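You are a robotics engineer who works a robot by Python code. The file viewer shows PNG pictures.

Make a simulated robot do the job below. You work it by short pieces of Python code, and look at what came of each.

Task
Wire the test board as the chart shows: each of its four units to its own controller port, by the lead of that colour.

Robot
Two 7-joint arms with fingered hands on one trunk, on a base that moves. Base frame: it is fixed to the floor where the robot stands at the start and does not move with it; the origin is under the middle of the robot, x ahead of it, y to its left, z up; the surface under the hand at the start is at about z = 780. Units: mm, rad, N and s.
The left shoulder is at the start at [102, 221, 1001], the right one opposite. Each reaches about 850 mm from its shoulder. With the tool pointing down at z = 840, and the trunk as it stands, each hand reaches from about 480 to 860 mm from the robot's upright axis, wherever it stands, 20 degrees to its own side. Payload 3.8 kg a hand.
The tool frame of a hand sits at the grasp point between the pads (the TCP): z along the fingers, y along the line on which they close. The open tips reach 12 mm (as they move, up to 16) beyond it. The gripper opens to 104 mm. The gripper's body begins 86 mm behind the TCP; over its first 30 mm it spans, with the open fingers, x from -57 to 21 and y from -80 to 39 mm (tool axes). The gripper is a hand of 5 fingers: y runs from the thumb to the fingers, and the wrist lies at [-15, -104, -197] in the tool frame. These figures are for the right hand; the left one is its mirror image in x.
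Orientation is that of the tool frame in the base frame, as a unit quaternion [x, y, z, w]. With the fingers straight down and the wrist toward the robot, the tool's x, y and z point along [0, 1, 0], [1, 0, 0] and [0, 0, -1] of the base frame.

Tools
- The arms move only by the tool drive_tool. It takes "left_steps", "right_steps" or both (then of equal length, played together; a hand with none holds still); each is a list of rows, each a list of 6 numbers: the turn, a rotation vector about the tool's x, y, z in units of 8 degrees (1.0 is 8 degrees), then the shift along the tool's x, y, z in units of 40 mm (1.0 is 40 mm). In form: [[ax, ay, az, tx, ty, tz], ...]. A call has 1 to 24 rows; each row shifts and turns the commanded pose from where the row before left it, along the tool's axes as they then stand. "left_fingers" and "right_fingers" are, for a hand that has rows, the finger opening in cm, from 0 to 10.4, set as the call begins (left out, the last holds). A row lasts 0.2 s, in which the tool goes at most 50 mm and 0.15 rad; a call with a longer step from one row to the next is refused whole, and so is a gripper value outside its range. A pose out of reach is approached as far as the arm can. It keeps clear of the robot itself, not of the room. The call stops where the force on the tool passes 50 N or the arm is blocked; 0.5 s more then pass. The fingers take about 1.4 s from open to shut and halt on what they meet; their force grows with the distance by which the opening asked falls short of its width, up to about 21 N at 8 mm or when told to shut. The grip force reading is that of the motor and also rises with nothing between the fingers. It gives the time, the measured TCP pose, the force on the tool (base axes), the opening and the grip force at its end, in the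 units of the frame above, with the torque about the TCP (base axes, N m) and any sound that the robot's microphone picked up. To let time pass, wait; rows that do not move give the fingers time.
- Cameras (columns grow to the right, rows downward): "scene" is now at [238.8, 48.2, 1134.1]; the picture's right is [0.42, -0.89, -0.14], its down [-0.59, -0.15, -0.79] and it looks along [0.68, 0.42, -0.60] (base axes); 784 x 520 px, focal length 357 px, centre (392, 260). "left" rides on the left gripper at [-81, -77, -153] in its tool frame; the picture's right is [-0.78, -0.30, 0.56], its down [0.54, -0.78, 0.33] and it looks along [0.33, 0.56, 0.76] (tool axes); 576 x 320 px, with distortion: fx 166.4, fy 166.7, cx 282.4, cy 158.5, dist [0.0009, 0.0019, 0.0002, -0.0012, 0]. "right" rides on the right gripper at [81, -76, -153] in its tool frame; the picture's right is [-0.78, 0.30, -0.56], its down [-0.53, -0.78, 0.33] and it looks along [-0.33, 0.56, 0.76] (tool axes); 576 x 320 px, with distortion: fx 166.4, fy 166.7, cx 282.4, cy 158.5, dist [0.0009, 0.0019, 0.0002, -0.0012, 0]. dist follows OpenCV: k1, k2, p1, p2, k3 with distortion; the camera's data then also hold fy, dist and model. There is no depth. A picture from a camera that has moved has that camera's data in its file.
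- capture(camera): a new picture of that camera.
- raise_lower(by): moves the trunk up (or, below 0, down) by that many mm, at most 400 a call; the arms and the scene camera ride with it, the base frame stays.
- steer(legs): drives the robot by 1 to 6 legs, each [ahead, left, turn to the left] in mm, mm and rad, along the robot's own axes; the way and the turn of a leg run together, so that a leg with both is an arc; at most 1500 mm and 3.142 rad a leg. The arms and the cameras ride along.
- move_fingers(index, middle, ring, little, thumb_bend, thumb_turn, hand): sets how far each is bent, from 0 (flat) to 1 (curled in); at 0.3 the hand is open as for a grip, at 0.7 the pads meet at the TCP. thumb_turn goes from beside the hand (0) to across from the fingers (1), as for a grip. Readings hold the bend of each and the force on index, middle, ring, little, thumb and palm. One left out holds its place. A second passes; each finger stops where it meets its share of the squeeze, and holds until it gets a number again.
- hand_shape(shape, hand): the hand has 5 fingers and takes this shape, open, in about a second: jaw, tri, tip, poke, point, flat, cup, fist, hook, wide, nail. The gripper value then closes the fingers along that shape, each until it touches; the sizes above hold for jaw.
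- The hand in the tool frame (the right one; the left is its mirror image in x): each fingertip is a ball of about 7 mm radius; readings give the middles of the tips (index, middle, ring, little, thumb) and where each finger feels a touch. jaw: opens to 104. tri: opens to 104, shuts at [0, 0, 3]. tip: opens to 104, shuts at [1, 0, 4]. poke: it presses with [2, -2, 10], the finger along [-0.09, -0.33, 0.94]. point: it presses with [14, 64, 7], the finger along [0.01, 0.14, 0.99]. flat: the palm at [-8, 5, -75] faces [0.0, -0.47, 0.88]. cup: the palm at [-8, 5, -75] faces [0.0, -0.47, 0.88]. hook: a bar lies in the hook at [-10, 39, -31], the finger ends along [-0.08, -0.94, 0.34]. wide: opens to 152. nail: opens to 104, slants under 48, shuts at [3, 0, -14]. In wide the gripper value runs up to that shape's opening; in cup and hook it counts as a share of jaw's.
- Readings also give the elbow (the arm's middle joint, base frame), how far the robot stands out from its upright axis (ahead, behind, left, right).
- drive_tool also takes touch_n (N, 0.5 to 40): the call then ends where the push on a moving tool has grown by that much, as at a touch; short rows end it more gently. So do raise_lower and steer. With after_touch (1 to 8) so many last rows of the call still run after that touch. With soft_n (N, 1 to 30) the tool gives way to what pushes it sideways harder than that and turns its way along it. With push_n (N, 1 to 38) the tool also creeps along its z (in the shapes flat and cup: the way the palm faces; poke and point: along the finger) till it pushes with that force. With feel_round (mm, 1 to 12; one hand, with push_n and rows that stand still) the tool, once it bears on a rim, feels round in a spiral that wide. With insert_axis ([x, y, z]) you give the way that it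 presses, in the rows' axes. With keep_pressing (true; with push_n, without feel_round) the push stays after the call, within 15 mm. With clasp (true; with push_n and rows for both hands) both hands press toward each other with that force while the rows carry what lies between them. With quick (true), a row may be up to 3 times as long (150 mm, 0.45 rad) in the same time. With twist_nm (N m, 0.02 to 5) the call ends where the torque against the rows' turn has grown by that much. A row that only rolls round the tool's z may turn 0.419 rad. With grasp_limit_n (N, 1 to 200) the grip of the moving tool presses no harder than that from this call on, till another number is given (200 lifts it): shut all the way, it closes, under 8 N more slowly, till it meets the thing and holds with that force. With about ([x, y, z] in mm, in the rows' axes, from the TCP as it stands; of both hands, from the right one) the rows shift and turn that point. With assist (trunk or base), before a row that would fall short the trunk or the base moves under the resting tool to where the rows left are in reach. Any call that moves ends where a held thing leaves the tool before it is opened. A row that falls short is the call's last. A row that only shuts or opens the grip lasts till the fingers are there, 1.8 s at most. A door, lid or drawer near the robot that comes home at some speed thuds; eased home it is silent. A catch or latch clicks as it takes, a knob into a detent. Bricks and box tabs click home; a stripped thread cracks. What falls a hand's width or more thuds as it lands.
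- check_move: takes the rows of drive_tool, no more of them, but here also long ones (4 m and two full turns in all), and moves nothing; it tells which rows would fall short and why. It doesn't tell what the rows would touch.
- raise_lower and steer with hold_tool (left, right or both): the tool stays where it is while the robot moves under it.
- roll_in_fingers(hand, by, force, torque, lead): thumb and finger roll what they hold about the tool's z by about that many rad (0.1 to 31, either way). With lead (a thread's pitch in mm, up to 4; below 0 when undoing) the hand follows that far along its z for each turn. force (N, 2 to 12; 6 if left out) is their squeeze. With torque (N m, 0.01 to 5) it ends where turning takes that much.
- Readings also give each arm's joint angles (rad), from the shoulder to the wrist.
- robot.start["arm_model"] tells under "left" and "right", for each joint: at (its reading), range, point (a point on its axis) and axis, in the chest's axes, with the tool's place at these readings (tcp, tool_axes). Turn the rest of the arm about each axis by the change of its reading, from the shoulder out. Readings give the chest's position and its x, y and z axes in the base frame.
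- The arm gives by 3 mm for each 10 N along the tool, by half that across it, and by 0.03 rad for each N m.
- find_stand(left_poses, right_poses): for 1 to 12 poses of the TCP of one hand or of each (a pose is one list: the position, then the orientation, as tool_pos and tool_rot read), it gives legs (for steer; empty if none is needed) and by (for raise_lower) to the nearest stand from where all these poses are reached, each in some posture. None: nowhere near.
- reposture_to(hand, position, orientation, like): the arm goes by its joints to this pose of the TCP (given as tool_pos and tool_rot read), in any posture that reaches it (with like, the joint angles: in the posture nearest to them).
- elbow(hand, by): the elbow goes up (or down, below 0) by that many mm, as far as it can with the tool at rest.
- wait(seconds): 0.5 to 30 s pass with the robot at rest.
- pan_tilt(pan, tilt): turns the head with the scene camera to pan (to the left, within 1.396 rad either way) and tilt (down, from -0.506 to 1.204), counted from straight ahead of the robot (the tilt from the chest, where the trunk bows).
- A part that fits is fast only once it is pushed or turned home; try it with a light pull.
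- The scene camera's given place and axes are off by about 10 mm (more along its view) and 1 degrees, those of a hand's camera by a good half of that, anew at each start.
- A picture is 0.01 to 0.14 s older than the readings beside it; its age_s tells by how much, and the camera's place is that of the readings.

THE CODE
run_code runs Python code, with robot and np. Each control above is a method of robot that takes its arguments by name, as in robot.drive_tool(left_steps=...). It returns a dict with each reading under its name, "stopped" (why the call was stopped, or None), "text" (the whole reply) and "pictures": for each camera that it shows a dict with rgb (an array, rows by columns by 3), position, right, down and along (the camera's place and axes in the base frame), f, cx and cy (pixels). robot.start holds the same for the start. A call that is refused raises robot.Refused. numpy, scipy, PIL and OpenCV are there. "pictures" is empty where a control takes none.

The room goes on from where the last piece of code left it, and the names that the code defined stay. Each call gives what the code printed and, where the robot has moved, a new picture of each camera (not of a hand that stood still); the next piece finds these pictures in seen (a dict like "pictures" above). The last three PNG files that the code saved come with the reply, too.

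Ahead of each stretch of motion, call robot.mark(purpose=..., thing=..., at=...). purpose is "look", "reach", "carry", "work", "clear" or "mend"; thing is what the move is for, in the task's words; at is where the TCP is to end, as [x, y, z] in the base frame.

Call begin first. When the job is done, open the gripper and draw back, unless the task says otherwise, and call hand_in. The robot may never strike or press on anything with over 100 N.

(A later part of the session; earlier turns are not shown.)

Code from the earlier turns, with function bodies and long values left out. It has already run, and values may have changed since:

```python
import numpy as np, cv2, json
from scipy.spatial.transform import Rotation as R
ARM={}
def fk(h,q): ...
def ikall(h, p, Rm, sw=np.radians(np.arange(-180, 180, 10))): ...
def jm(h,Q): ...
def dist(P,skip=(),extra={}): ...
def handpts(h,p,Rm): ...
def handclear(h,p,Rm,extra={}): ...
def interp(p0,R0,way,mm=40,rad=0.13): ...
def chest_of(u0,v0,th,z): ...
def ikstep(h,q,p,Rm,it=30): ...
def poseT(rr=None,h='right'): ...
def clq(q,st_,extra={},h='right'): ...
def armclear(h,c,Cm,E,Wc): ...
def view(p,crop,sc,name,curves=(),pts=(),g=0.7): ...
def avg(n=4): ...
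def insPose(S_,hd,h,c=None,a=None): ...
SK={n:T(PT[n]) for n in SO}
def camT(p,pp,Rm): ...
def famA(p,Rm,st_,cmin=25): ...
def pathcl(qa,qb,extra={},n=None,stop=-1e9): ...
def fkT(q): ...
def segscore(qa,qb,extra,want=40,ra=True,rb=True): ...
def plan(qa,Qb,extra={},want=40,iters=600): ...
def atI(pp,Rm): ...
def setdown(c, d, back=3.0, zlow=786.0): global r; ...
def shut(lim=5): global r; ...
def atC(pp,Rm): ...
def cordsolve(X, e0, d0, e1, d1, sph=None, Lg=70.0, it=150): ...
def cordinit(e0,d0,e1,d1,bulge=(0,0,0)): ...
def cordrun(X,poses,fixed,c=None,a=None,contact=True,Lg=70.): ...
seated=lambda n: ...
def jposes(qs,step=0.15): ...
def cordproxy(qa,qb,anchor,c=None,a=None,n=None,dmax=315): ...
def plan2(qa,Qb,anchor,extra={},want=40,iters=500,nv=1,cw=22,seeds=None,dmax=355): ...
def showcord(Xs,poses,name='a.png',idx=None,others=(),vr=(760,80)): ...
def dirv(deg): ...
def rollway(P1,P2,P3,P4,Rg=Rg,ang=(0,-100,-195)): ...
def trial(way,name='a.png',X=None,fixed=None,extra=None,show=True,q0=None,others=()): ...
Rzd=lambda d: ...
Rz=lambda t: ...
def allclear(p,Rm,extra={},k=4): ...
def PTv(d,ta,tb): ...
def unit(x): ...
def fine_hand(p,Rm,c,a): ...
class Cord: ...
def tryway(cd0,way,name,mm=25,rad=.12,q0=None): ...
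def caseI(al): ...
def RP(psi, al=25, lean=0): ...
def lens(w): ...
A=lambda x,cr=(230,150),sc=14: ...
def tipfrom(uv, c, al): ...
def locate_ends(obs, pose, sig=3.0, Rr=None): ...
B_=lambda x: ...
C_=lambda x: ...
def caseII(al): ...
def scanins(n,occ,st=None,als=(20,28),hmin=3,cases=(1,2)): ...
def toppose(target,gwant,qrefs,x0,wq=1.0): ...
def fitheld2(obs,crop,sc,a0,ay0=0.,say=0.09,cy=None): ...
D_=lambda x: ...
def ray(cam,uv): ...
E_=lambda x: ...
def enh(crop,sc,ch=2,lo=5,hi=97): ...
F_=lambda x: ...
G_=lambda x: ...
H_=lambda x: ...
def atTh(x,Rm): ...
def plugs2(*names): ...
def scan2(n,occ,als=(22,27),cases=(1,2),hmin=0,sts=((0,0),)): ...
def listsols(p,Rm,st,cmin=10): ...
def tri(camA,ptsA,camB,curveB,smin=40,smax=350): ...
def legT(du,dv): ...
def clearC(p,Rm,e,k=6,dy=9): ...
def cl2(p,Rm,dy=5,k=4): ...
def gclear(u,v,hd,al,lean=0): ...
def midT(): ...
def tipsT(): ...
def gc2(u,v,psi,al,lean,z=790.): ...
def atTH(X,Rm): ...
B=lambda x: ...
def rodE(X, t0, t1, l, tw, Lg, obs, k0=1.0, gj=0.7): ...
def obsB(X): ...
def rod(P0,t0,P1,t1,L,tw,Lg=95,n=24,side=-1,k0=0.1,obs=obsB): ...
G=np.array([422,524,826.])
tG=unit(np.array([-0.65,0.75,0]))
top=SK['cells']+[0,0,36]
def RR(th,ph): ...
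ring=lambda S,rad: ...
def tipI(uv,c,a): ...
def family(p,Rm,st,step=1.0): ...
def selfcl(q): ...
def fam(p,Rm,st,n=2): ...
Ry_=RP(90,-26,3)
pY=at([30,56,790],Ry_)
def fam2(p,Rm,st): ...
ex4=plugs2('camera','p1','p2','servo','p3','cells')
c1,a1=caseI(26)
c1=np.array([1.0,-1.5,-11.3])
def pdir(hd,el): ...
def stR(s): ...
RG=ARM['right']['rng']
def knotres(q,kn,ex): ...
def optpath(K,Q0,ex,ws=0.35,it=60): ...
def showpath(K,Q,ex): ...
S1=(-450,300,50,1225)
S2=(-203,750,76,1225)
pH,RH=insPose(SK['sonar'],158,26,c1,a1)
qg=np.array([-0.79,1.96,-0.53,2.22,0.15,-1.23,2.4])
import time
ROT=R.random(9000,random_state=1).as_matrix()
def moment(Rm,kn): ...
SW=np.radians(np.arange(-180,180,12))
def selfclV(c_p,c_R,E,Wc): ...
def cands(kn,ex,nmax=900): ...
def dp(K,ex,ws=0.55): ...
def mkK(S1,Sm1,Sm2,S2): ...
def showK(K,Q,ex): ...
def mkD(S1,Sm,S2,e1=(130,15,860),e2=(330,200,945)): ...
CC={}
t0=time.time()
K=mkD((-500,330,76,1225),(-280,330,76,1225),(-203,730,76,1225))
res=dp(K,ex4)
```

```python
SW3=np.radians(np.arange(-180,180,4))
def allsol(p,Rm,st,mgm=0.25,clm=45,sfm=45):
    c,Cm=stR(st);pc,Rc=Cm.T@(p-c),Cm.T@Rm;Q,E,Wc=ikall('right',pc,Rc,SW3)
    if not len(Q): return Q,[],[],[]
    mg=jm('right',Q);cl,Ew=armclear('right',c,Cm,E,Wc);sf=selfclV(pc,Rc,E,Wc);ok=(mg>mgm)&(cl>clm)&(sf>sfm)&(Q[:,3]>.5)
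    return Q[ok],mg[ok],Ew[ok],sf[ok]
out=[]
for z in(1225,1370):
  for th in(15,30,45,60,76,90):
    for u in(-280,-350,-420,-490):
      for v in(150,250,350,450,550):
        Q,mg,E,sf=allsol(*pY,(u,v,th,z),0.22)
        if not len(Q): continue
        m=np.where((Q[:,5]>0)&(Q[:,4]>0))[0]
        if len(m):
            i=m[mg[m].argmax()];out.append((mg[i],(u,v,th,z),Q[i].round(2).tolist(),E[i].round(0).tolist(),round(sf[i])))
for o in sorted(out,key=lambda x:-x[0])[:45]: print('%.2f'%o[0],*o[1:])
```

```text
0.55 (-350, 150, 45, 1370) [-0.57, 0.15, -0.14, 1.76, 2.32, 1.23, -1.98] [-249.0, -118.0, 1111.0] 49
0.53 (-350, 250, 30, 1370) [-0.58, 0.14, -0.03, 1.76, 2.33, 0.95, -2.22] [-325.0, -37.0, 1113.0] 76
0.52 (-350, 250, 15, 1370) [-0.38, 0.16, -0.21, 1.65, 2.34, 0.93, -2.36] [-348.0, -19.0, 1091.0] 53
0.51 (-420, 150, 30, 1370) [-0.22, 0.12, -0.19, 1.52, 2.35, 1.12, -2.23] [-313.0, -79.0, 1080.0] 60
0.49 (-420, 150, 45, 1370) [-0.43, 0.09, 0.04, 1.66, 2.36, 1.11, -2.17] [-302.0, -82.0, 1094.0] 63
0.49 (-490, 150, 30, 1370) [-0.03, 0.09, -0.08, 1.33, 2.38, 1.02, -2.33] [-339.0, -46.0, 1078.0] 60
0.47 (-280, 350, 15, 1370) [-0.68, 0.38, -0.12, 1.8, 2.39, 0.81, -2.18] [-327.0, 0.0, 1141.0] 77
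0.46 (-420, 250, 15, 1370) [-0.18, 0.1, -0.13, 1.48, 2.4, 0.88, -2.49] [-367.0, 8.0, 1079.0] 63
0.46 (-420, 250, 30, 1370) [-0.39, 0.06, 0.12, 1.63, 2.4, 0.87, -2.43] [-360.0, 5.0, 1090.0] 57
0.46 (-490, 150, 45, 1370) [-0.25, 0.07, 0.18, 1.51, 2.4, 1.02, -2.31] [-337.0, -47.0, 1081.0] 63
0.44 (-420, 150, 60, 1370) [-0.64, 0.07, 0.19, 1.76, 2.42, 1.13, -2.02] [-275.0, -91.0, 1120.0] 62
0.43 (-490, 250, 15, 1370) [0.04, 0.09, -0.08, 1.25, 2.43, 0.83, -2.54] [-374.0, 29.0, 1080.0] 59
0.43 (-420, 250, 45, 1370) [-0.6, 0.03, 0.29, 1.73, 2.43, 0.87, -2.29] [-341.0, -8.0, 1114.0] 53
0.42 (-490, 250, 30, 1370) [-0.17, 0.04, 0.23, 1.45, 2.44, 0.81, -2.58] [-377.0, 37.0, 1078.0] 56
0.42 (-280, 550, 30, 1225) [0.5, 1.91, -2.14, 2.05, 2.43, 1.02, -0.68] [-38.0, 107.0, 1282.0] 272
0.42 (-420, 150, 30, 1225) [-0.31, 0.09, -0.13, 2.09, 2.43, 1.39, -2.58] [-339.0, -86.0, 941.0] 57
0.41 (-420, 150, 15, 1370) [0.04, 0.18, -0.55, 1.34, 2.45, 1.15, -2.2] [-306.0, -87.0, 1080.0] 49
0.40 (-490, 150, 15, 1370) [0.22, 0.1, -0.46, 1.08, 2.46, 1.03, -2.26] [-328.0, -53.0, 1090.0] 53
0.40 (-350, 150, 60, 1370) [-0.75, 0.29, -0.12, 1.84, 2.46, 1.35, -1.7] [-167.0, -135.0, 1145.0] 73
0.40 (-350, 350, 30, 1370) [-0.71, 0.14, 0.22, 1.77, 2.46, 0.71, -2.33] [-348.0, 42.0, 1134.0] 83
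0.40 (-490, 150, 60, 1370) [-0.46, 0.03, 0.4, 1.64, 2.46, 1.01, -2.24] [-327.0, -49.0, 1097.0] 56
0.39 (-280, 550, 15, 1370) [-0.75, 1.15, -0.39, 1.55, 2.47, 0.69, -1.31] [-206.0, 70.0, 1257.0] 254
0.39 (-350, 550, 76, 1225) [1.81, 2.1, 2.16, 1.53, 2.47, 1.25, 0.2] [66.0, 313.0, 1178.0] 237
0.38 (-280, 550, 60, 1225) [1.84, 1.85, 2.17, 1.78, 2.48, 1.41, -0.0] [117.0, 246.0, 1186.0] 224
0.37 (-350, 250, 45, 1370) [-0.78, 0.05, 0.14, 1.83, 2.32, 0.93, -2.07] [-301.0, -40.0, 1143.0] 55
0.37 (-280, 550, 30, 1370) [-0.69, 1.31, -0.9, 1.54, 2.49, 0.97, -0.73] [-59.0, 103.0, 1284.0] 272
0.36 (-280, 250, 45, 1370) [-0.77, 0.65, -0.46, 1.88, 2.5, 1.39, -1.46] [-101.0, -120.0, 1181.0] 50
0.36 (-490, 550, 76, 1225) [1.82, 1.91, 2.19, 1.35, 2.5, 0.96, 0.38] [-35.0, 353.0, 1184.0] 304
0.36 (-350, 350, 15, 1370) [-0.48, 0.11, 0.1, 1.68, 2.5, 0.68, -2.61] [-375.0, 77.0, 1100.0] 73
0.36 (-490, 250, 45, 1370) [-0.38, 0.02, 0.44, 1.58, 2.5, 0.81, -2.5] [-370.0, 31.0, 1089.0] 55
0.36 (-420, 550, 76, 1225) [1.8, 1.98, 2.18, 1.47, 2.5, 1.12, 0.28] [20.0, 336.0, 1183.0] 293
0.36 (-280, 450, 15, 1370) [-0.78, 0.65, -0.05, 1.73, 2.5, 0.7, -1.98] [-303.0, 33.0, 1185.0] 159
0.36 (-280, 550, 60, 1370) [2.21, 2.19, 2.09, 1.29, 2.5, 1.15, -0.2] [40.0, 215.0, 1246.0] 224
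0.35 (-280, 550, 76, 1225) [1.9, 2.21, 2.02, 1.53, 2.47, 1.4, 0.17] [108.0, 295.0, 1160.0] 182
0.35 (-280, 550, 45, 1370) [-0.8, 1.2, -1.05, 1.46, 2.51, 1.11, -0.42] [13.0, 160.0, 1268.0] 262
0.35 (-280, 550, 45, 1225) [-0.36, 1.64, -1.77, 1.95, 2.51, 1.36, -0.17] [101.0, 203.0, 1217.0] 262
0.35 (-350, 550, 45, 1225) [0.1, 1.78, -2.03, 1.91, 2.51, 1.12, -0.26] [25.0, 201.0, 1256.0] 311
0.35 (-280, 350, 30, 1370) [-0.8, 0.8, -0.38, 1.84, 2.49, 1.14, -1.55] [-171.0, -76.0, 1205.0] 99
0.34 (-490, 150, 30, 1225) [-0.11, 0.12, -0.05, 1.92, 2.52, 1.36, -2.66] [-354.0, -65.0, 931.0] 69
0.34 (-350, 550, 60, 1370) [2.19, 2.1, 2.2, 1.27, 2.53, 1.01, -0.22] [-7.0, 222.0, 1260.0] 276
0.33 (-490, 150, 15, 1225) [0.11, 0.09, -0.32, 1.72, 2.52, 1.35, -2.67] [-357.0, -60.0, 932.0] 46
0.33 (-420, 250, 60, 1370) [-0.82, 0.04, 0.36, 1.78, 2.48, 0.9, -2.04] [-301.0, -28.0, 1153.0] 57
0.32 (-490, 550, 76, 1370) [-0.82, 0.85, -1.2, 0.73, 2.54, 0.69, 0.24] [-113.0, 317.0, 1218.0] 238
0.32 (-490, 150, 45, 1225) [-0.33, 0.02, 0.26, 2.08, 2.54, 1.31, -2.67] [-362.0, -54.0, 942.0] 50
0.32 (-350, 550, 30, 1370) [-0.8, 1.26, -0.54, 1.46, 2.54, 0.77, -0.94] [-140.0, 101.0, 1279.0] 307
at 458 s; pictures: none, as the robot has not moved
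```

```python
def mkD2(S1,Sa,Sm,S2):
    mid=tuple((np.array(Sa)+np.array(Sm))/2);mid2=tuple((np.array(Sm)+np.array(S2))/2)
    K=[dict(st=S1,P=np.array([30,54,788.]),R=Ry_,sp=.5,wh=-99),
   dict(st=S1,P=np.array([35,35,830.]),a=pdir(-80,18),W=.015,wh=12,Dm=.4),dict(st=S1,P=np.array([65,18,850.]),a=pdir(-55,22),W=.06,wh=15,Dm=.45),dict(st=Sa,P=np.array([120,15,860.]),a=pdir(-25,22),W=.1,wh=20,Dm=.45),
   dict(st=mid,P=np.array([230,15,865.]),a=pdir(-10,22),W=.1,wh=25,Dm=.5),
   dict(st=Sm,P=np.array([350,25,870.]),a=pdir(0,22),W=.1,wh=25,Dm=.5),dict(st=Sm,P=np.array([385,80,890.]),a=pdir(25,28),W=.05,Dm=.7),dict(st=Sm,P=np.array([375,150,915.]),a=pdir(50,30),W=.03,Dm=.9),
   dict(st=Sm,P=np.array([355,250,945.]),a=pdir(78,35),W=.03,Dm=1.1),dict(st=mid2,P=np.array([375,430,950.]),a=pdir(80,35),W=.03,Dm=1.1),dict(st=S2,P=np.array([395,580,950.]),a=pdir(80,35),W=.03,Dm=1.1),
   dict(st=S2,P=np.array([410,600,935.]),a=pdir(80,40),W=.025,ap=pdir(80,-35),Dm=3,wh=30),dict(st=S2,P=np.array([420,602,905.]),a=pdir(80,40),W=.02,wh=22,ap=pdir(80,-70),Dm=3),dict(st=S2,P=pH+RH@c1,R=RH,sp=.5,wh=-99,wa=55)]
    for kn in K: kn['cs']=stR(kn['st'])
    return K
S2=(-203,730,76,1225);RES={}
t0=time.time()
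for S1,Sm in(((-280,550,45,1225),(-280,330,76,1225)),((-350,450,45,1225),(-280,250,76,1225)),((-450,300,50,1225),(-280,200,76,1225)),((-450,300,50,1225),(-280,200,76,1350)),((-350,250,30,1370),(-280,150,60,1370)),((-280,350,30,1370),(-280,200,60,1300))):
    K=mkD2(S1,S1,Sm,S2)
    try: res=dp(K,ex4)
    except Exception as e: print('fail',e);continue
    RES[(S1,Sm)]=(K,res);print(S1,Sm,[round(x[0],1) for x in res],time.time()-t0)
k=min(RES,key=lambda k:RES[k][1][0][0]);K,res=RES[k]
for tot,Q in res: print(tot);showK(K,Q,ex4)
```

```text
[4, 769, 1368, 540, 989, 922, 681, 937, 1314, 1365, 257, 1735, 3324, 40]
(-280, 550, 45, 1225) (-280, 330, 76, 1225) [np.float64(20.6), np.float64(23.3)] 10.720600128173828
[15, 1258, 1896, 1292, 1850, 1561, 1588, 1859, 1656, 1509, 257, 1735, 3324, 40]
(-350, 450, 45, 1225) (-280, 250, 76, 1225) [np.float64(18.4), np.float64(21.0)] 21.35193419456482
[23, 1688, 2380, 2638, 2916, 2009, 2266, 2474, 2137, 1608, 257, 1735, 3324, 40]
(-450, 300, 50, 1225) (-280, 200, 76, 1225) [np.float64(20.1), np.float64(22.6)] 33.12234401702881
[23, 1688, 2380, 2638, 2704, 2282, 1985, 2029, 2194, 2120, 257, 1735, 3324, 40]
(-450, 300, 50, 1225) (-280, 200, 76, 1350) [np.float64(22.9), np.float64(25.4)] 40.84115695953369
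[58, 2300, 3771, 2421, 3268, 3532, 2844, 2503, 1585, 2744, 257, 1735, 3324, 40]
(-350, 250, 30, 1370) (-280, 150, 60, 1370) [np.float64(27.1), np.float64(38.2)] 52.52778124809265
[70, 2190, 2753, 1778, 2416, 3514, 3015, 2955, 2018, 2444, 257, 1735, 3324, 40]
(-280, 350, 30, 1370) (-280, 200, 60, 1300) [np.float64(25.2), np.float64(25.3)] 64.58334589004517
18.44959054885743
(-350, 450, 45) [30, 54, 788] pin [-0.0, -1.0, -0.0] z [0.0, -0.4, -0.9] M 0.0 0.0 q [2.66, 1.32, 1.81, 2.18, -0.4, -1.28, 2.71] E [55, 132, 1256] arm 144 hand 1 table
(-350, 450, 45) [35, 35, 830] pin [0.3, -0.9, 0.2] z [0.3, -0.6, -0.8] M -0.2 0.1 q [2.61, 1.36, 1.72, 2.18, -0.57, -1.59, 2.53] E [52, 126, 1248] arm 169 hand 24 chart
(-350, 450, 45) [65, 18, 850] pin [0.6, -0.8, 0.3] z [0.4, -0.6, -0.7] M -0.2 0.1 q [2.62, 1.24, 1.64, 2.12, -0.79, -1.46, 2.37] E [59, 143, 1278] arm 182 hand 21 chart
(-350, 450, 45) [120, 15, 860] pin [0.8, -0.5, 0.4] z [0.6, -0.5, -0.7] M -0.2 0.6 q [2.5, 1.18, 1.71, 1.95, -1.03, -1.41, 2.34] E [69, 159, 1284] arm 159 hand 20 chart
(np.float64(-315.0), np.float64(350.0), np.float64(60.5)) [230, 15, 865] pin [0.9, 0.1, 0.3] z [0.7, -0.1, -0.7] M -0.1 1.8 q [2.31, 1.24, 1.69, 1.77, -1.32, -1.5, 2.23] E [169, 177, 1261] arm 83 hand 44 chart
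(-280, 250, 76) [350, 25, 870] pin [0.9, 0.1, 0.3] z [0.7, -0.1, -0.7] M -0.3 0.9 q [2.45, 1.28, 1.53, 1.75, -1.2, -1.44, 2.4] E [231, 195, 1263] arm 61 hand 73 table
(-280, 250, 76) [385, 80, 890] pin [0.6, 0.8, 0.3] z [0.7, 0.3, -0.6] M -0.1 1.7 q [2.28, 1.22, 1.66, 1.54, -1.53, -1.51, 2.06] E [233, 217, 1264] arm 94 hand 88 table
(-280, 250, 76) [375, 150, 915] pin [0.2, 0.9, 0.3] z [0.6, 0.5, -0.6] M 0.0 1.2 q [2.2, 1.05, 1.75, 1.63, -1.64, -1.56, 1.76] E [228, 266, 1282] arm 105 hand 64 rib1
(-280, 250, 76) [355, 250, 945] pin [-0.1, 0.9, 0.4] z [0.4, 0.8, -0.5] M -0.1 0.9 q [2.36, 0.88, 1.8, 1.69, -1.87, -1.54, 1.66] E [210, 294, 1325] arm 124 hand 52 rib1
(np.float64(-241.5), np.float64(490.0), np.float64(76.0)) [375, 430, 950] pin [-0.5, 0.9, 0.2] z [0.2, 0.8, -0.6] M 0.0 1.8 q [2.21, 0.84, 1.72, 1.72, -1.93, -1.52, 1.25] E [247, 553, 1312] arm 155 hand 69 rib2
(-203, 730, 76) [395, 580, 950] pin [-0.7, 0.7, -0.0] z [0.1, 0.7, -0.7] M -0.1 2.6 q [2.05, 0.91, 1.65, 1.7, -1.97, -1.44, 0.86] E [296, 788, 1283] arm 127 hand 39 wingB
(-203, 730, 76) [410, 600, 935] pin [0.0, 1.0, -0.3] z [0.4, 0.2, -0.9] M -1.7 1.2 q [1.77, 0.65, 1.77, 1.85, -1.73, -1.42, 1.82] E [265, 867, 1245] arm 120 hand 31 wingB
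(-203, 730, 76) [420, 602, 905] pin [0.0, 0.5, -0.8] z [0.6, -0.4, -0.7] M -1.9 2.0 q [1.47, 0.18, 1.96, 1.94, -1.82, -0.86, 2.27] E [164, 957, 1164] arm 93 hand 27 wingB
(-203, 730, 76) [430, 605, 872] pin [-0.0, 0.0, -1.0] z [0.8, -0.3, -0.4] M 0.0 0.0 q [1.06, -0.17, 2.08, 1.91, -2.12, -0.39, 2.73] E [54, 945, 1051] arm 82 hand 21 scanbody
20.95954822584116
(-350, 450, 45) [30, 54, 788] pin [-0.0, -1.0, -0.0] z [0.0, -0.4, -0.9] M 0.0 0.0 q [2.66, 1.32, 1.81, 2.18, -0.4, -1.28, 2.71] E [55, 132, 1256] arm 144 hand 1 table
(-350, 450, 45) [35, 35, 830] pin [0.3, -0.9, 0.2] z [0.3, -0.6, -0.8] M -0.2 0.1 q [2.61, 1.36, 1.72, 2.18, -0.57, -1.59, 2.53] E [52, 126, 1248] arm 169 hand 24 chart
(-350, 450, 45) [65, 18, 850] pin [0.6, -0.8, 0.3] z [0.4, -0.6, -0.7] M -0.2 0.1 q [2.62, 1.24, 1.64, 2.12, -0.79, -1.46, 2.37] E [59, 143, 1278] arm 182 hand 21 chart
(-350, 450, 45) [120, 15, 860] pin [0.8, -0.5, 0.4] z [0.6, -0.5, -0.7] M -0.2 0.6 q [2.5, 1.18, 1.71, 1.95, -1.03, -1.41, 2.34] E [69, 159, 1284] arm 159 hand 20 chart
(np.float64(-315.0), np.float64(350.0), np.float64(60.5)) [230, 15, 865] pin [0.9, 0.1, 0.3] z [0.7, -0.1, -0.7] M -0.1 1.8 q [2.31, 1.24, 1.69, 1.77, -1.32, -1.5, 2.23] E [169, 177, 1261] arm 83 hand 44 chart
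(-280, 250, 76) [350, 25, 870] pin [0.9, 0.1, 0.3] z [0.7, -0.1, -0.7] M -0.3 0.9 q [2.45, 1.28, 1.53, 1.75, -1.2, -1.44, 2.4] E [231, 195, 1263] arm 61 hand 73 table
(-280, 250, 76) [385, 80, 890] pin [0.6, 0.8, 0.3] z [0.7, 0.3, -0.6] M -0.1 1.7 q [2.28, 1.22, 1.66, 1.54, -1.53, -1.51, 2.06] E [233, 217, 1264] arm 94 hand 88 table
(-280, 250, 76) [375, 150, 915] pin [0.2, 0.9, 0.3] z [0.6, 0.5, -0.6] M 0.0 1.2 q [2.2, 1.05, 1.75, 1.63, -1.64, -1.56, 1.76] E [228, 266, 1282] arm 105 hand 64 rib1
(-280, 250, 76) [355, 250, 945] pin [-0.1, 0.9, 0.4] z [0.4, 0.8, -0.5] M -0.1 0.9 q [2.36, 0.88, 1.8, 1.69, -1.87, -1.54, 1.66] E [210, 294, 1325] arm 124 hand 52 rib1
(np.float64(-241.5), np.float64(490.0), np.float64(76.0)) [375, 430, 950] pin [-0.5, 0.9, 0.2] z [0.2, 0.8, -0.6] M 0.0 1.8 q [2.21, 0.84, 1.72, 1.72, -1.93, -1.52, 1.25] E [247, 553, 1312] arm 155 hand 69 rib2
(-203, 730, 76) [395, 580, 950] pin [-0.7, 0.7, -0.0] z [0.1, 0.7, -0.7] M -0.1 2.6 q [2.05, 0.91, 1.65, 1.7, -1.97, -1.44, 0.86] E [296, 788, 1283] arm 127 hand 39 wingB
(-203, 730, 76) [410, 600, 935] pin [-0.3, 0.8, -0.5] z [0.6, 0.3, -0.7] M -0.8 2.4 q [1.99, 0.57, 1.8, 2.14, -1.43, -0.98, 1.02] E [248, 877, 1297] arm 59 hand 33 wingB
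(-203, 730, 76) [420, 602, 905] pin [-0.2, 0.5, -0.8] z [0.7, -0.0, -0.7] M -1.0 2.6 q [1.83, 0.33, 2.13, 2.18, -1.03, -0.33, 0.97] E [198, 939, 1259] arm 46 hand 23 scanor
(-203, 730, 76) [430, 605, 872] pin [-0.0, 0.0, -1.0] z [0.8, -0.3, -0.4] M 0.0 0.0 q [1.42, 0.1, 2.36, 1.91, -0.56, 0.27, 0.89] E [136, 965, 1139] arm 82 hand 21 scanbody
at 458 s; pictures: none, as the robot has not moved
```

```python
cII,aII=np.array([6.2,-2.2,-11.8]),caseII(23)[1]
ex5=plugs2('camera','p1','p2','servo','p3','cells','sonar')
for hd in(-175,-170,-165,-160,-155,-150):
    pI,RI=insPose(SK['p4'],hd,-7,cII,aII);print(hd,clearC(pI,RI,ex5,4,6))
pI,RI=insPose(SK['p4'],-165,-7,cII,aII)
for st in((-203,470,76,1225),(-203,560,76,1225),(-203,730,76,1225),(-250,400,76,1225)):
    Q,mg,E,sf=allsol(pI,RI,st,0.2,25,30);print(st,len(Q))
    for f6 in(1,-1):
        for f2 in(1,-1):
            m=np.where((Q[:,5]*f6>0)&((Q[:,1]-1.57)*f2>0))[0] if len(Q) else []
            if len(m): i=m[mg[m].argmax()];print('    ',Q[i].round(2).tolist(),E[i].round(0),'cl %.0f'%clq(Q[i],stR(st),ex5)[0])
for k in list(RES)[:3:2]:
    K,res=RES[k];print(k,res[0][0]);showK(K,res[0][1],ex4)
```

```text
-175 [(-2.5, 'pl_p3', 0), (0.6, 'rl_p3', 0), (14.2, 'board', 3), (20.7, 'table', 17)]
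-170 [(-1.1, 'pl_p3', 0), (2.3, 'rl_p3', 0), (14.2, 'board', 3), (20.0, 'rl_servo', 4)]
-165 [(0.9, 'pl_p3', 0), (4.4, 'rl_p3', 0), (14.2, 'board', 3), (14.9, 'rl_servo', 4)]
-160 [(3.1, 'pl_p3', 0), (6.6, 'rl_p3', 0), (9.9, 'rl_servo', 4), (12.5, 'pl_servo', 4)]
-155 [(5.2, 'rl_servo', 4), (5.4, 'pl_p3', 0), (9.0, 'rl_p3', 0), (9.1, 'pl_servo', 4)]
-150 [(0.9, 'rl_servo', 4), (6.8, 'pl_servo', 4), (7.8, 'pl_p3', 0), (11.4, 'rl_p3', 0)]
(-203, 470, 76, 1225) 20
     [0.3, 1.77, -2.04, 1.77, 1.84, 1.47, -1.26] [ 297.  358. 1251.] cl 58
     [2.54, 1.38, 1.87, 1.77, 1.99, 1.61, -1.21] [ 309.  401. 1238.] cl 62
     [0.3, 1.77, -2.04, 1.77, -1.3, -1.47, 1.88] [ 297.  358. 1251.] cl 58
     [2.54, 1.38, 1.87, 1.77, -1.16, -1.61, 1.93] [ 309.  401. 1238.] cl 62
(-203, 560, 76, 1225) 4
     [-0.08, 1.62, -1.96, 1.57, 1.93, 1.75, -1.09] [ 301.  455. 1210.] cl 59
     [1.99, 1.52, 2.21, 1.57, 1.98, 1.79, -1.07] [ 303.  466. 1203.] cl 61
     [-0.08, 1.62, -1.96, 1.57, -1.22, -1.75, 2.05] [ 301.  455. 1210.] cl 59
     [1.99, 1.52, 2.21, 1.57, -1.16, -1.79, 2.07] [ 303.  466. 1203.] cl 61
(-203, 730, 76, 1225) 0
(-250, 400, 76, 1225) 28
     [0.2, 1.79, -1.72, 1.72, 1.89, 1.25, -1.25] [ 253.  299. 1256.] cl 42
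     [2.42, 1.3, 2.15, 1.72, 2.07, 1.43, -1.17] [ 264.  357. 1249.] cl 46
     [0.2, 1.79, -1.72, 1.72, -1.25, -1.25, 1.89] [ 253.  299. 1256.] cl 42
     [2.42, 1.3, 2.15, 1.72, -1.07, -1.43, 1.97] [ 264.  357. 1249.] cl 46
((-280, 550, 45, 1225), (-280, 330, 76, 1225)) 20.581791858321022
(-280, 550, 45) [30, 54, 788] pin [-0.0, -1.0, 0.0] z [0.0, -0.4, -0.9] M 0.0 0.0 q [2.14, 1.49, 1.99, 1.95, 2.54, 1.39, -0.13] E [108, 211, 1210] arm 125 hand 1 table
(-280, 550, 45) [35, 35, 830] pin [0.5, -0.8, 0.2] z [0.2, -0.6, -0.8] M -0.1 0.7 q [1.93, 1.44, 2.01, 1.91, 2.28, 1.54, -0.51] E [117, 220, 1214] arm 127 hand 14 chart
(-280, 550, 45) [65, 18, 850] pin [0.6, -0.8, 0.3] z [0.4, -0.6, -0.7] M -0.2 0.1 q [1.84, 1.48, 2.08, 1.82, 2.31, 1.69, -0.52] E [110, 212, 1209] arm 126 hand 21 chart
(-280, 550, 45) [120, 15, 860] pin [0.8, -0.5, 0.4] z [0.6, -0.5, -0.7] M -0.2 0.6 q [1.73, 1.43, 2.13, 1.65, 2.14, 1.7, -0.62] E [120, 223, 1208] arm 120 hand 21 chart
(np.float64(-280.0), np.float64(440.0), np.float64(60.5)) [230, 15, 865] pin [0.9, -0.2, 0.3] z [0.7, -0.3, -0.7] M -0.2 0.1 q [1.98, 1.44, 1.87, 1.68, 2.09, 1.65, -0.71] E [190, 226, 1218] arm 62 hand 37 chart
(-280, 330, 76) [350, 25, 870] pin [0.9, 0.4, -0.0] z [0.6, -0.3, -0.7] M -0.6 3.0 q [2.01, 1.26, 1.75, 1.61, 1.78, 1.23, -0.74] E [235, 296, 1240] arm 58 hand 63 chart
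(-280, 330, 76) [385, 80, 890] pin [0.6, 0.8, -0.0] z [0.7, 0.0, -0.7] M -0.6 2.2 q [1.99, 1.2, 1.75, 1.51, 1.62, 1.37, -1.0] E [235, 313, 1244] arm 96 hand 85 table
(-280, 330, 76) [375, 150, 915] pin [-0.0, 1.0, -0.0] z [0.5, 0.4, -0.8] M -0.5 2.1 q [1.98, 1.06, 1.74, 1.49, 1.33, 1.48, -1.41] E [231, 352, 1257] arm 136 hand 65 rib1
(-280, 330, 76) [355, 250, 945] pin [-0.6, 0.8, 0.1] z [0.1, 0.7, -0.7] M -0.2 2.2 q [1.95, 0.85, 1.78, 1.56, 1.21, 1.6, -1.91] E [214, 410, 1269] arm 153 hand 59 rib1
(np.float64(-241.5), np.float64(530.0), np.float64(76.0)) [375, 430, 950] pin [-0.6, 0.8, 0.1] z [0.2, 0.8, -0.6] M 0.1 2.3 q [2.01, 0.88, 1.72, 1.7, 1.3, 1.57, -2.15] E [255, 599, 1277] arm 123 hand 71 rib2
(-203, 730, 76) [395, 580, 950] pin [-0.7, 0.7, -0.0] z [0.1, 0.7, -0.7] M -0.1 2.6 q [1.79, 0.89, 1.73, 1.7, 1.32, 1.58, -2.33] E [296, 804, 1242] arm 121 hand 39 wingB
(-203, 730, 76) [410, 600, 935] pin [0.0, 1.0, -0.3] z [0.4, 0.2, -0.9] M -1.7 1.2 q [1.77, 0.65, 1.77, 1.85, 1.42, 1.42, -1.32] E [265, 867, 1245] arm 120 hand 31 wingB
(-203, 730, 76) [420, 602, 905] pin [0.0, 0.5, -0.8] z [0.6, -0.4, -0.7] M -1.9 2.0 q [1.47, 0.18, 1.96, 1.94, 1.33, 0.86, -0.87] E [164, 957, 1164] arm 93 hand 27 wingB
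(-203, 730, 76) [430, 605, 872] pin [-0.0, 0.0, -1.0] z [0.8, -0.3, -0.4] M 0.0 0.0 q [1.1, -0.15, 2.11, 1.91, 0.93, 0.35, -0.35] E [61, 949, 1060] arm 82 hand 21 scanbody
((-450, 300, 50, 1225), (-280, 200, 76, 1225)) 20.093523216591723
(-450, 300, 50) [30, 54, 788] pin [-0.0, -1.0, -0.0] z [0.0, -0.4, -0.9] M 0.0 0.0 q [2.65, 1.27, 2.27, 2.24, 0.08, -1.23, 2.38] E [-8, 37, 1267] arm 144 hand 1 table
(-450, 300, 50) [35, 35, 830] pin [0.1, -1.0, 0.0] z [0.5, -0.4, -0.8] M -0.4 0.3 q [2.47, 1.38, 2.26, 2.24, -0.32, -1.73, 2.56] E [-14, 23, 1233] arm 162 hand 25 table
(-450, 300, 50) [65, 18, 850] pin [0.6, -0.8, 0.3] z [0.6, -0.4, -0.7] M -0.5 0.1 q [2.31, 1.19, 2.16, 2.16, -0.65, -1.64, 2.45] E [5, 63, 1264] arm 166 hand 30 chart
(-450, 300, 50) [120, 15, 860] pin [0.7, -0.6, 0.3] z [0.6, -0.3, -0.7] M -0.3 1.6 q [2.33, 1.04, 2.12, 2.06, -0.73, -1.43, 2.5] E [12, 96, 1291] arm 161 hand 25 chart
(np.float64(-365.0), np.float64(250.0), np.float64(63.0)) [230, 15, 865] pin [0.9, -0.2, 0.3] z [0.7, -0.3, -0.7] M -0.2 0.1 q [2.32, 1.01, 1.92, 2.06, -0.88, -1.31, 2.32] E [130, 157, 1298] arm 95 hand 37 chart
(-280, 200, 76) [350, 25, 870] pin [0.9, 0.1, 0.3] z [0.7, -0.1, -0.7] M -0.3 0.9 q [2.24, 1.15, 1.77, 1.88, -1.11, -1.43, 2.39] E [232, 189, 1270] arm 65 hand 73 table
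(-280, 200, 76) [385, 80, 890] pin [0.6, 0.8, 0.3] z [0.7, 0.3, -0.6] M -0.1 1.7 q [2.16, 1.08, 1.81, 1.66, -1.46, -1.49, 2.06] E [230, 209, 1272] arm 97 hand 88 table
(-280, 200, 76) [375, 150, 915] pin [0.2, 0.9, 0.3] z [0.6, 0.5, -0.6] M 0.0 1.2 q [2.12, 0.91, 1.84, 1.72, -1.57, -1.54, 1.79] E [218, 256, 1288] arm 105 hand 64 rib1
(-280, 200, 76) [355, 250, 945] pin [-0.1, 0.9, 0.4] z [0.4, 0.8, -0.5] M -0.1 0.9 q [2.29, 0.77, 1.9, 1.74, -1.79, -1.52, 1.71] E [197, 277, 1329] arm 124 hand 52 rib1
(np.float64(-241.5), np.float64(465.0), np.float64(76.0)) [375, 430, 950] pin [-0.5, 0.9, 0.2] z [0.2, 0.8, -0.6] M 0.0 1.8 q [2.18, 0.78, 1.76, 1.75, -1.9, -1.51, 1.28] E [240, 546, 1314] arm 155 hand 69 rib2
(-203, 730, 76) [395, 580, 950] pin [-0.7, 0.7, -0.0] z [0.1, 0.7, -0.7] M -0.1 2.6 q [2.05, 0.91, 1.65, 1.7, -1.97, -1.44, 0.86] E [296, 788, 1283] arm 127 hand 39 wingB
(-203, 730, 76) [410, 600, 935] pin [0.0, 1.0, -0.3] z [0.4, 0.2, -0.9] M -1.7 1.2 q [1.77, 0.65, 1.77, 1.85, -1.73, -1.42, 1.82] E [265, 867, 1245] arm 120 hand 31 wingB
(-203, 730, 76) [420, 602, 905] pin [0.0, 0.5, -0.8] z [0.6, -0.4, -0.7] M -1.9 2.0 q [1.47, 0.18, 1.96, 1.94, -1.82, -0.86, 2.27] E [164, 957, 1164] arm 93 hand 27 wingB
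(-203, 730, 76) [430, 605, 872] pin [-0.0, 0.0, -1.0] z [0.8, -0.3, -0.4] M 0.0 0.0 q [1.06, -0.17, 2.08, 1.91, -2.12, -0.39, 2.73] E [54, 945, 1051] arm 82 hand 21 scanbody
at 458 s; pictures: none, as the robot has not moved
```

```python
def atP(P,Rm): return (np.array(P,float)-Rm@c1,Rm)
def track(q,way,st,ex,mm=30,rad=0.1):
    c,Cm=st;pp,Rr_,_,_=fk('right',q);p0,R0_=c+Cm@pp,Cm@Rr_;mg=9;al=999;hl=999;er=0;s2=9;qs=[]
    for w in way:
        for p1,R1_ in interp(p0,R0_,[w],mm,rad):
            q,e=ikstep('right',q,Cm.T@(p1-c),Cm.T@R1_);a,h_,E=clq(q,st,ex);mg=min(mg,jm('right',q));al=min(al,a);hl=min(hl,h_[0]);er=max(er,e);s2=min(s2,q[1])
        p0,R0_=w;qs.append(q)
    return qs,mg,al,hl,er,s2
WD=[((33,42,825),100,-36,3),((62,18,850),125,-42,3),((120,12,862),155,-44,3),((230,15,868),172,-44,3),((335,30,875),185,-44,3),((372,90,895),210,-46,0),((365,170,925),240,-48,0)]
wayD=[atP(P,RP(ps_,al_,ln)) for P,ps_,al_,ln in WD]
out=[]
for z in(1170,1225,1290):
  for th in(30,40,50,60):
    u=-15-359*np.cos(np.radians(th))-125*np.sin(np.radians(th))
    for v in(300,370,440,510,580):
        st=(round(u),v,th,z);Q,mg,E,sf=allsol(*pY,st,0.15)
        m=np.where((Q[:,5]>0)&(Q[:,4]>0)&(Q[:,2]<0)&(Q[:,1]>1.62))[0] if len(Q) else []
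        if not len(m): continue
        i=m[(np.minimum(mg[m],.3)+np.minimum(Q[m,1]-1.57,.3)*.5).argmax()]
        qs,m2,al,hl,er,s2=track(Q[i],wayD,stR(st),ex4)
        print(st,'g',Q[i].round(2).tolist(),'mg %.2f | path mg %.2f arm %.0f hand %.0f err %.0f q2min %.2f'%(mg[i],m2,al,hl,er,s2),qs[-1].round(2).tolist())
```

```text
(-388, 510, 30, 1170) g [-0.27, 2.13, -1.25, 2.18, 2.69, 0.95, -0.53] mg 0.17 | path mg 0.03 arm 35 hand -2 err 83 q2min 1.74 [-1.12, 2.1, -0.17, 0.51, 0.62, 1.76, -0.26]
(-388, 580, 30, 1170) g [-0.84, 2.2, -1.07, 1.98, 2.55, 1.05, -0.03] mg 0.31 | path mg 0.03 arm 23 hand -13 err 110 q2min 1.60 [-1.12, 2.01, -0.17, 0.45, 0.57, 1.79, -0.29]
(-370, 440, 40, 1170) g [0.48, 2.11, -1.95, 2.34, 2.69, 1.04, -0.82] mg 0.17 | path mg 0.03 arm 14 hand 11 err 32 q2min 1.20 [1.0, 1.24, -0.48, 0.31, -1.17, 1.96, 0.06]
(-370, 510, 40, 1170) g [-0.32, 2.04, -1.52, 2.16, 2.56, 1.12, -0.28] mg 0.30 | path mg 0.03 arm 7 hand 11 err 63 q2min 1.29 [1.02, 1.31, -0.56, 0.24, -1.13, 1.96, -0.02]
(-370, 580, 40, 1170) g [-0.84, 1.98, -1.27, 1.94, 2.5, 1.19, 0.07] mg 0.31 | path mg 0.03 arm 1 hand -0 err 93 q2min 1.34 [0.83, 1.39, -0.54, 0.23, -1.0, 1.96, -0.09]
(-342, 440, 50, 1170) g [-0.58, 1.91, -1.44, 2.31, 2.65, 1.41, -0.19] mg 0.20 | path mg 0.03 arm 11 hand 11 err 8 q2min 1.45 [0.5, 1.5, -1.06, 0.28, -0.13, 1.98, -0.15]
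(-342, 510, 50, 1170) g [0.17, 1.9, -2.2, 2.11, 2.44, 1.24, -0.19] mg 0.37 | path mg 0.03 arm 3 hand 11 err 44 q2min 1.26 [-0.92, 1.51, 0.16, 0.29, -0.0, 1.98, -0.24]
(-342, 580, 50, 1170) g [0.05, 1.76, -2.24, 1.87, 2.39, 1.26, 0.06] mg 0.33 | path mg 0.03 arm -4 hand 9 err 234 q2min 1.12 [-1.12, 1.35, 0.99, 0.38, -0.06, 1.98, -0.25]
(-388, 580, 30, 1225) g [0.2, 1.88, -1.66, 1.84, 2.58, 0.76, -0.66] mg 0.28 | path mg 0.05 arm 18 hand -10 err 128 q2min 1.08 [1.09, 1.08, -0.27, 0.17, -1.66, 1.96, -0.12]
(-370, 510, 40, 1225) g [0.77, 1.99, -2.28, 2.03, 2.6, 0.92, -0.79] mg 0.27 | path mg 0.03 arm -11 hand -11 err 110 q2min 1.16 [0.96, 1.16, -2.47, 0.06, 0.85, 1.98, -0.26]
(-370, 580, 40, 1225) g [0.5, 1.89, -2.2, 1.83, 2.44, 0.89, -0.43] mg 0.36 | path mg 0.03 arm -24 hand -22 err 139 q2min 1.26 [0.92, 1.27, -2.54, 0.23, 0.95, 1.94, -0.3]
(-342, 440, 50, 1225) g [0.55, 1.83, -2.35, 2.18, 2.65, 1.26, -0.54] mg 0.21 | path mg 0.03 arm 24 hand 11 err 24 q2min 1.35 [1.01, 1.36, -2.54, 0.25, 0.76, 1.93, -0.32]
(-342, 510, 50, 1225) g [0.12, 1.73, -2.12, 1.99, 2.58, 1.24, -0.24] mg 0.29 | path mg 0.03 arm 13 hand 11 err 63 q2min 1.25 [0.63, 1.37, -2.5, 0.15, 1.08, 1.98, -0.37]
(-388, 580, 30, 1290) g [0.9, 1.69, -2.32, 1.63, 2.61, 0.74, -0.77] mg 0.24 | path mg 0.03 arm -9 hand -33 err 195 q2min 1.01 [0.99, 1.01, -2.48, 0.07, 0.84, 1.95, -0.37]
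(-370, 510, 40, 1290) g [0.51, 1.66, -2.17, 1.83, 2.69, 1.03, -0.61] mg 0.17 | path mg 0.03 arm 18 hand -12 err 135 q2min 1.18 [1.0, 1.18, -2.54, 0.26, 0.87, 1.9, -0.43]
at 458 s; pictures: none, as the robot has not moved
```

```python
def poseq(q,st): c,Cm=stR(st);pp,Rr_,_,_=fk('right',q);return c+Cm@pp,Cm@Rr_
def rep(tag,q,st,ex):
    p,Rm=poseq(q,st);a,h_,E=clq(q,stR(st),ex);print('  %-6s'%tag,np.round(st[:3]).astype(int).tolist(),'P',(p+Rm@c1).round(0).astype(int).tolist(),'pin',(Rm@a1).round(2).tolist(),'q',q.round(2).tolist(),'E',E.round(0).astype(int).tolist(),'arm %.0f hand %.0f %s self %.0f'%(a,h_[0],h_[1],selfcl(q)))
def arm(q,way,st,ex,tag='arm'):
    qs,mg,al,hl,er,s2=track(q,way,stR(st),ex)
    for q_ in qs: rep(tag,q_,st,ex)
    print('        mg %.2f arm %.0f hand %.0f err %.1f q2min %.2f'%(mg,al,hl,er,s2));return qs[-1]
def ride(q,s0,s1,ex,n=3):
    for k in range(1,n+1): rep('ride',q,tuple(np.array(s0)+(np.array(s1)-s0)*k/n),ex)
def hold(q,s0,s1,ex,n=12):
    p,Rm=poseq(q,s0)
    for k in range(1,n+1):
        s=tuple(np.array(s0)+(np.array(s1)-s0)*k/n);c,Cm=stR(s);q,e=ikstep('right',q,Cm.T@(p-c),Cm.T@Rm)
        if k%4==0: rep('hold',q,s,ex)
    return q
S1=(-342,510,50,1225);Sm=(-280,290,76,1225);Sn=(-203,480,76,1225);S2=(-203,740,76,1225)
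qg=np.array([0.12,1.73,-2.12,1.99,2.58,1.24,-0.24]);c,Cm=stR(S1);qg,e=ikstep('right',qg,Cm.T@(pY[0]-c),Cm.T@pY[1]);rep('grasp',qg,S1,ex4)
qa=arm(qg,[atP((32,45,825),RP(98,-36,3)),atP((55,22,852),RP(120,-42,3)),atP((90,15,865),RP(140,-44,3))],S1,ex4)
ride(qa,S1,Sm,ex4)
qb=arm(qa,[atP((385,70,900),RP(200,-44,0)),atP((390,150,940),RP(230,-44,0)),atP((372,235,965),RP(258,-42,0))],Sm,ex4)
qc=hold(qb,Sm,Sn,ex4);ride(qc,Sn,S2,ex4,2)
ab=dirv(80);nb=np.cross([0,0,1.],ab);Rb=RP(-100,-26,0)
w3=[atP((385,545,965),RR(5,-5)),atP((398,580,950),RR(35,-28)),atP((412,596,925),RR(62,-52)),atP((424,603,898),RR(82,-70)),(pH,RH),insPose(SK['sonar'],158,-7,c1,a1)]
qd=arm(qc,w3,S2,ex4)
```

```text
grasp  [-342, 510, 50] P [29, 53, 787] pin [-0.0, -1.0, -0.0] q [0.12, 1.73, -2.12, 1.99, 2.58, 1.24, -0.24] E [62, 192, 1243] arm 143 hand 1 table self 274
  arm    [-342, 510, 50] P [32, 45, 825] pin [0.13, -0.98, 0.17] q [0.09, 1.8, -2.12, 2.08, 2.57, 1.35, -0.45] E [60, 194, 1263] arm 169 hand 17 chart self 265
  arm    [-342, 510, 50] P [55, 22, 852] pin [0.47, -0.84, 0.28] q [0.01, 1.75, -2.19, 1.93, 2.3, 1.53, -0.51] E [62, 194, 1253] arm 178 hand 24 chart self 288
  arm    [-342, 510, 50] P [90, 15, 865] pin [0.72, -0.62, 0.31] q [-0.04, 1.71, -2.23, 1.71, 2.07, 1.63, -0.53] E [62, 193, 1241] arm 175 hand 19 chart self 329
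        mg 0.28 arm 152 hand 11 err 0.0 q2min 1.71
  ride   [-321, 437, 59] P [180, 12, 865] pin [0.8, -0.51, 0.31] q [-0.04, 1.71, -2.23, 1.71, 2.07, 1.63, -0.53] E [126, 184, 1241] arm 120 hand 24 chart self 329
  ride   [-301, 363, 67] P [259, 20, 865] pin [0.87, -0.38, 0.31] q [-0.04, 1.71, -2.23, 1.71, 2.07, 1.63, -0.53] E [180, 181, 1241] arm 64 hand 59 chart self 329
  ride   [-280, 290, 76] P [325, 34, 865] pin [0.92, -0.25, 0.31] q [-0.04, 1.71, -2.23, 1.71, 2.07, 1.63, -0.53] E [222, 182, 1241] arm 37 hand 74 table self 329
  arm    [-280, 290, 76] P [385, 70, 900] pin [0.89, 0.33, 0.31] q [-0.09, 1.71, -2.22, 1.31, 1.68, 1.73, -0.53] E [223, 183, 1241] arm 85 hand 110 table self 329
  arm    [-280, 290, 76] P [390, 150, 940] pin [0.61, 0.73, 0.31] q [-0.1, 1.85, -1.99, 1.2, 1.19, 1.75, -0.63] E [221, 196, 1279] arm 133 hand 91 rib1 self 324
  arm    [-280, 290, 76] P [372, 235, 965] pin [0.2, 0.94, 0.28] q [-0.17, 2.0, -1.6, 1.21, 0.71, 1.71, -0.67] E [217, 222, 1315] arm 103 hand 83 rib1 self 314
        mg 0.25 arm 42 hand 80 err 0.0 q2min 1.71
  hold   [-254, 353, 76] P [372, 235, 965] pin [0.2, 0.94, 0.28] q [-0.16, 1.96, -1.81, 1.21, 0.74, 1.8, -0.84] E [244, 275, 1306] arm 103 hand 83 rib1 self 317
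  hold   [-229, 417, 76] P [372, 235, 965] pin [0.2, 0.94, 0.28] q [-0.15, 1.86, -2.05, 1.16, 0.81, 1.91, -1.02] E [273, 325, 1282] arm 103 hand 83 rib1 self 324
  hold   [-203, 480, 76] P [371, 238, 965] pin [0.2, 0.94, 0.27] q [0.2, 1.77, -2.54, 1.07, 0.82, 1.98, -1.14] E [293, 359, 1261] arm 105 hand 82 rib1 self 326
  ride   [-203, 610, 76] P [371, 368, 965] pin [0.2, 0.94, 0.27] q [0.2, 1.77, -2.54, 1.07, 0.82, 1.98, -1.14] E [293, 489, 1261] arm 105 hand 93 rib2 self 326
  ride   [-203, 740, 76] P [371, 498, 965] pin [0.2, 0.94, 0.27] q [0.2, 1.77, -2.54, 1.07, 0.82, 1.98, -1.14] E [293, 619, 1261] arm 103 hand 68 wingB self 326
  arm    [-203, 740, 76] P [385, 545, 965] pin [0.17, 0.98, -0.09] q [-0.09, 2.12, -1.9, 1.43, 0.48, 1.49, -0.77] E [278, 666, 1352] arm 90 hand 58 wingB self 299
  arm    [-203, 740, 76] P [398, 580, 950] pin [0.14, 0.81, -0.57] q [-0.5, 2.47, -1.42, 1.89, 0.35, 0.75, -0.46] E [247, 783, 1396] arm 133 hand 42 wingB self 248
  arm    [-203, 740, 76] P [412, 596, 925] pin [0.08, 0.46, -0.88] q [-0.77, 2.54, -1.0, 2.04, -0.84, 0.41, 0.8] E [244, 847, 1362] arm 102 hand 25 wingB self 231
  arm    [-203, 740, 76] P [424, 603, 898] pin [0.02, 0.14, -0.99] q [-1.12, 2.52, -0.68, 1.99, -1.47, 0.66, 1.4] E [252, 887, 1285] arm 96 hand 25 scanbody self 239
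  arm    [-203, 740, 76] P [430, 605, 872] pin [-0.0, 0.0, -1.0] q [-1.12, 2.25, -0.5, 1.92, -1.78, 1.04, 1.44] E [289, 827, 1263] arm 82 hand 20 scanbody self 277
  arm    [-203, 740, 76] P [430, 605, 839] pin [-0.0, 0.0, -1.0] q [-1.12, 1.97, -0.33, 1.81, -1.95, 1.27, 1.37] E [310, 758, 1236] arm 69 hand 9 board self 309
        mg 0.03 arm 69 hand 9 err 0.0 q2min 1.90
at 458 s; pictures: none, as the robot has not moved
```

```python
c1b,a1b=np.array([0.5,-2,-10.4]),caseI(20)[1]
for hd in(155,160):
  pI,RI=insPose(SK['sonar'],hd,-10,c1b,a1b);print(hd,allclear(pI,RI,ex4,4))
  for st in((-203,766,76,1225),(-203,720,76,1225),(-203,766,76,1185),(-203,720,76,1185),(-203,680,76,1185),(-203,766,76,1150)):
    Q,cl,E=family(pI,RI,stR(st),0.5);m=np.where((Q[:,0]<0.5))[0];o=np.argsort(E[m][:,1]);m=m[o]
    s=''
    for target in(-0.93,-0.6):
        mm=m[(Q[m,1]>1.5)]
        if len(mm): i=mm[np.abs(Q[mm,0]-target).argmin()];s+='%s E%s cl %.0f | '%(Q[i].round(2).tolist(),E[i].round(0).astype(int).tolist(),cl[i])
    print('  ',st,s)
```

```text
155 [(4.7, 'board', 9), (5.9, 'pl_cells', 4), (8.7, 'rl_cells', 4), (11.5, 'fcells', 3)]
   (-203, 766, 76, 1225) [-0.93, 1.65, -0.34, 1.74, -2.18, 1.55, 1.33] E[309, 700, 1206] cl 55 | [-0.62, 1.61, -0.62, 1.74, -2.21, 1.58, 1.31] E[307, 689, 1204] cl 54 | 
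   (-203, 720, 76, 1225) [-0.62, 1.5, -0.43, 1.72, -2.29, 1.76, 1.2] E[302, 629, 1181] cl 21 | [-0.58, 1.51, -0.48, 1.72, -2.28, 1.75, 1.21] E[302, 630, 1181] cl 22 | 
   (-203, 766, 76, 1185) [-0.93, 2.02, -0.55, 1.89, -1.94, 1.26, 1.49] E[312, 798, 1214] cl 55 | [-0.61, 1.86, -0.73, 1.89, -2.07, 1.42, 1.41] E[314, 746, 1214] cl 55 | 
   (-203, 720, 76, 1185) [-0.93, 2.02, -0.42, 1.88, -1.88, 1.37, 1.42] E[311, 757, 1214] cl 55 | [-0.6, 1.81, -0.59, 1.88, -2.05, 1.56, 1.34] E[315, 695, 1205] cl 55 | 
   (-203, 680, 76, 1185) [-0.93, 1.96, -0.28, 1.84, -1.88, 1.51, 1.36] E[313, 707, 1208] cl 55 | [-0.59, 1.72, -0.44, 1.84, -2.09, 1.72, 1.27] E[315, 641, 1186] cl 34 | 
   (-203, 766, 76, 1150) [-0.93, 2.25, -0.68, 2.01, -1.84, 1.04, 1.56] E[296, 868, 1201] cl 55 | [-0.6, 2.05, -0.82, 2.01, -1.99, 1.27, 1.47] E[309, 796, 1214] cl 55 | 
160 [(4.8, 'board', 9), (9.5, 'scanbody', 15), (10.8, 'pl_cells', 4), (12.9, 'table', 8)]
   (-203, 766, 76, 1225) [-0.92, 1.67, -0.4, 1.79, -2.26, 1.54, 1.37] E[310, 702, 1209] cl 55 | [-0.57, 1.62, -0.72, 1.79, -2.3, 1.57, 1.34] E[307, 689, 1206] cl 51 | 
   (-203, 720, 76, 1225) [-0.9, 1.5, -0.19, 1.77, -2.38, 1.75, 1.21] E[301, 623, 1183] cl 16 | [-0.61, 1.54, -0.51, 1.77, -2.34, 1.72, 1.24] E[304, 634, 1188] cl 22 | 
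   (-203, 766, 76, 1185) [-0.93, 2.01, -0.57, 1.94, -2.06, 1.28, 1.54] E[312, 796, 1213] cl 55 | [-0.6, 1.86, -0.78, 1.94, -2.17, 1.43, 1.45] E[314, 744, 1214] cl 55 | 
   (-203, 720, 76, 1185) [-0.93, 2.02, -0.45, 1.92, -1.99, 1.38, 1.47] E[311, 756, 1214] cl 55 | [-0.61, 1.83, -0.62, 1.92, -2.14, 1.55, 1.38] E[315, 697, 1207] cl 55 | 
   (-203, 680, 76, 1185) [-0.93, 1.98, -0.32, 1.89, -1.97, 1.5, 1.4] E[312, 710, 1210] cl 55 | [-0.6, 1.75, -0.48, 1.89, -2.15, 1.69, 1.3] E[315, 646, 1192] cl 34 | 
   (-203, 766, 76, 1150) [-0.93, 2.23, -0.7, 2.05, -1.98, 1.08, 1.64] E[299, 862, 1200] cl 55 | [-0.6, 2.05, -0.85, 2.05, -2.11, 1.28, 1.53] E[310, 795, 1213] cl 55 |
at 458 s; pictures: none, as the robot has not moved
```

```python
pic=avg(4);cam=camT(pic,*poseT());RC={}
for L,tw in((240,0),(240,-45),(240,-90),(225,-45)):
    RC[L,tw]=rod(G,tG,top,np.array([0,0,-1.]),L,np.radians(tw));print(L,tw,RC[L,tw][::3].round(0).astype(int).tolist())
view(cam,(240,80,360,220),8,'a.png',list(RC.values()),[],g=0.6)
view(cam,(240,80,360,220),8,'b.png',[],[],g=0.6)
```

```text
240 0 [[422, 524, 826], [408, 545, 844], [400, 565, 867], [398, 585, 890], [402, 611, 908], [410, 640, 914], [420, 667, 903], [427, 682, 877]]
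240 -45 [[422, 524, 826], [412, 547, 845], [409, 566, 869], [410, 586, 894], [414, 610, 912], [419, 640, 917], [425, 668, 904], [428, 682, 877]]
240 -90 [[422, 524, 826], [420, 549, 844], [426, 569, 868], [432, 588, 892], [437, 611, 911], [437, 642, 918], [433, 669, 904], [429, 683, 877]]
225 -45 [[422, 524, 826], [414, 547, 842], [412, 567, 864], [414, 587, 885], [418, 610, 902], [422, 638, 909], [426, 665, 899], [428, 682, 875]]
at 458 s; pictures: a.png, b.png
```

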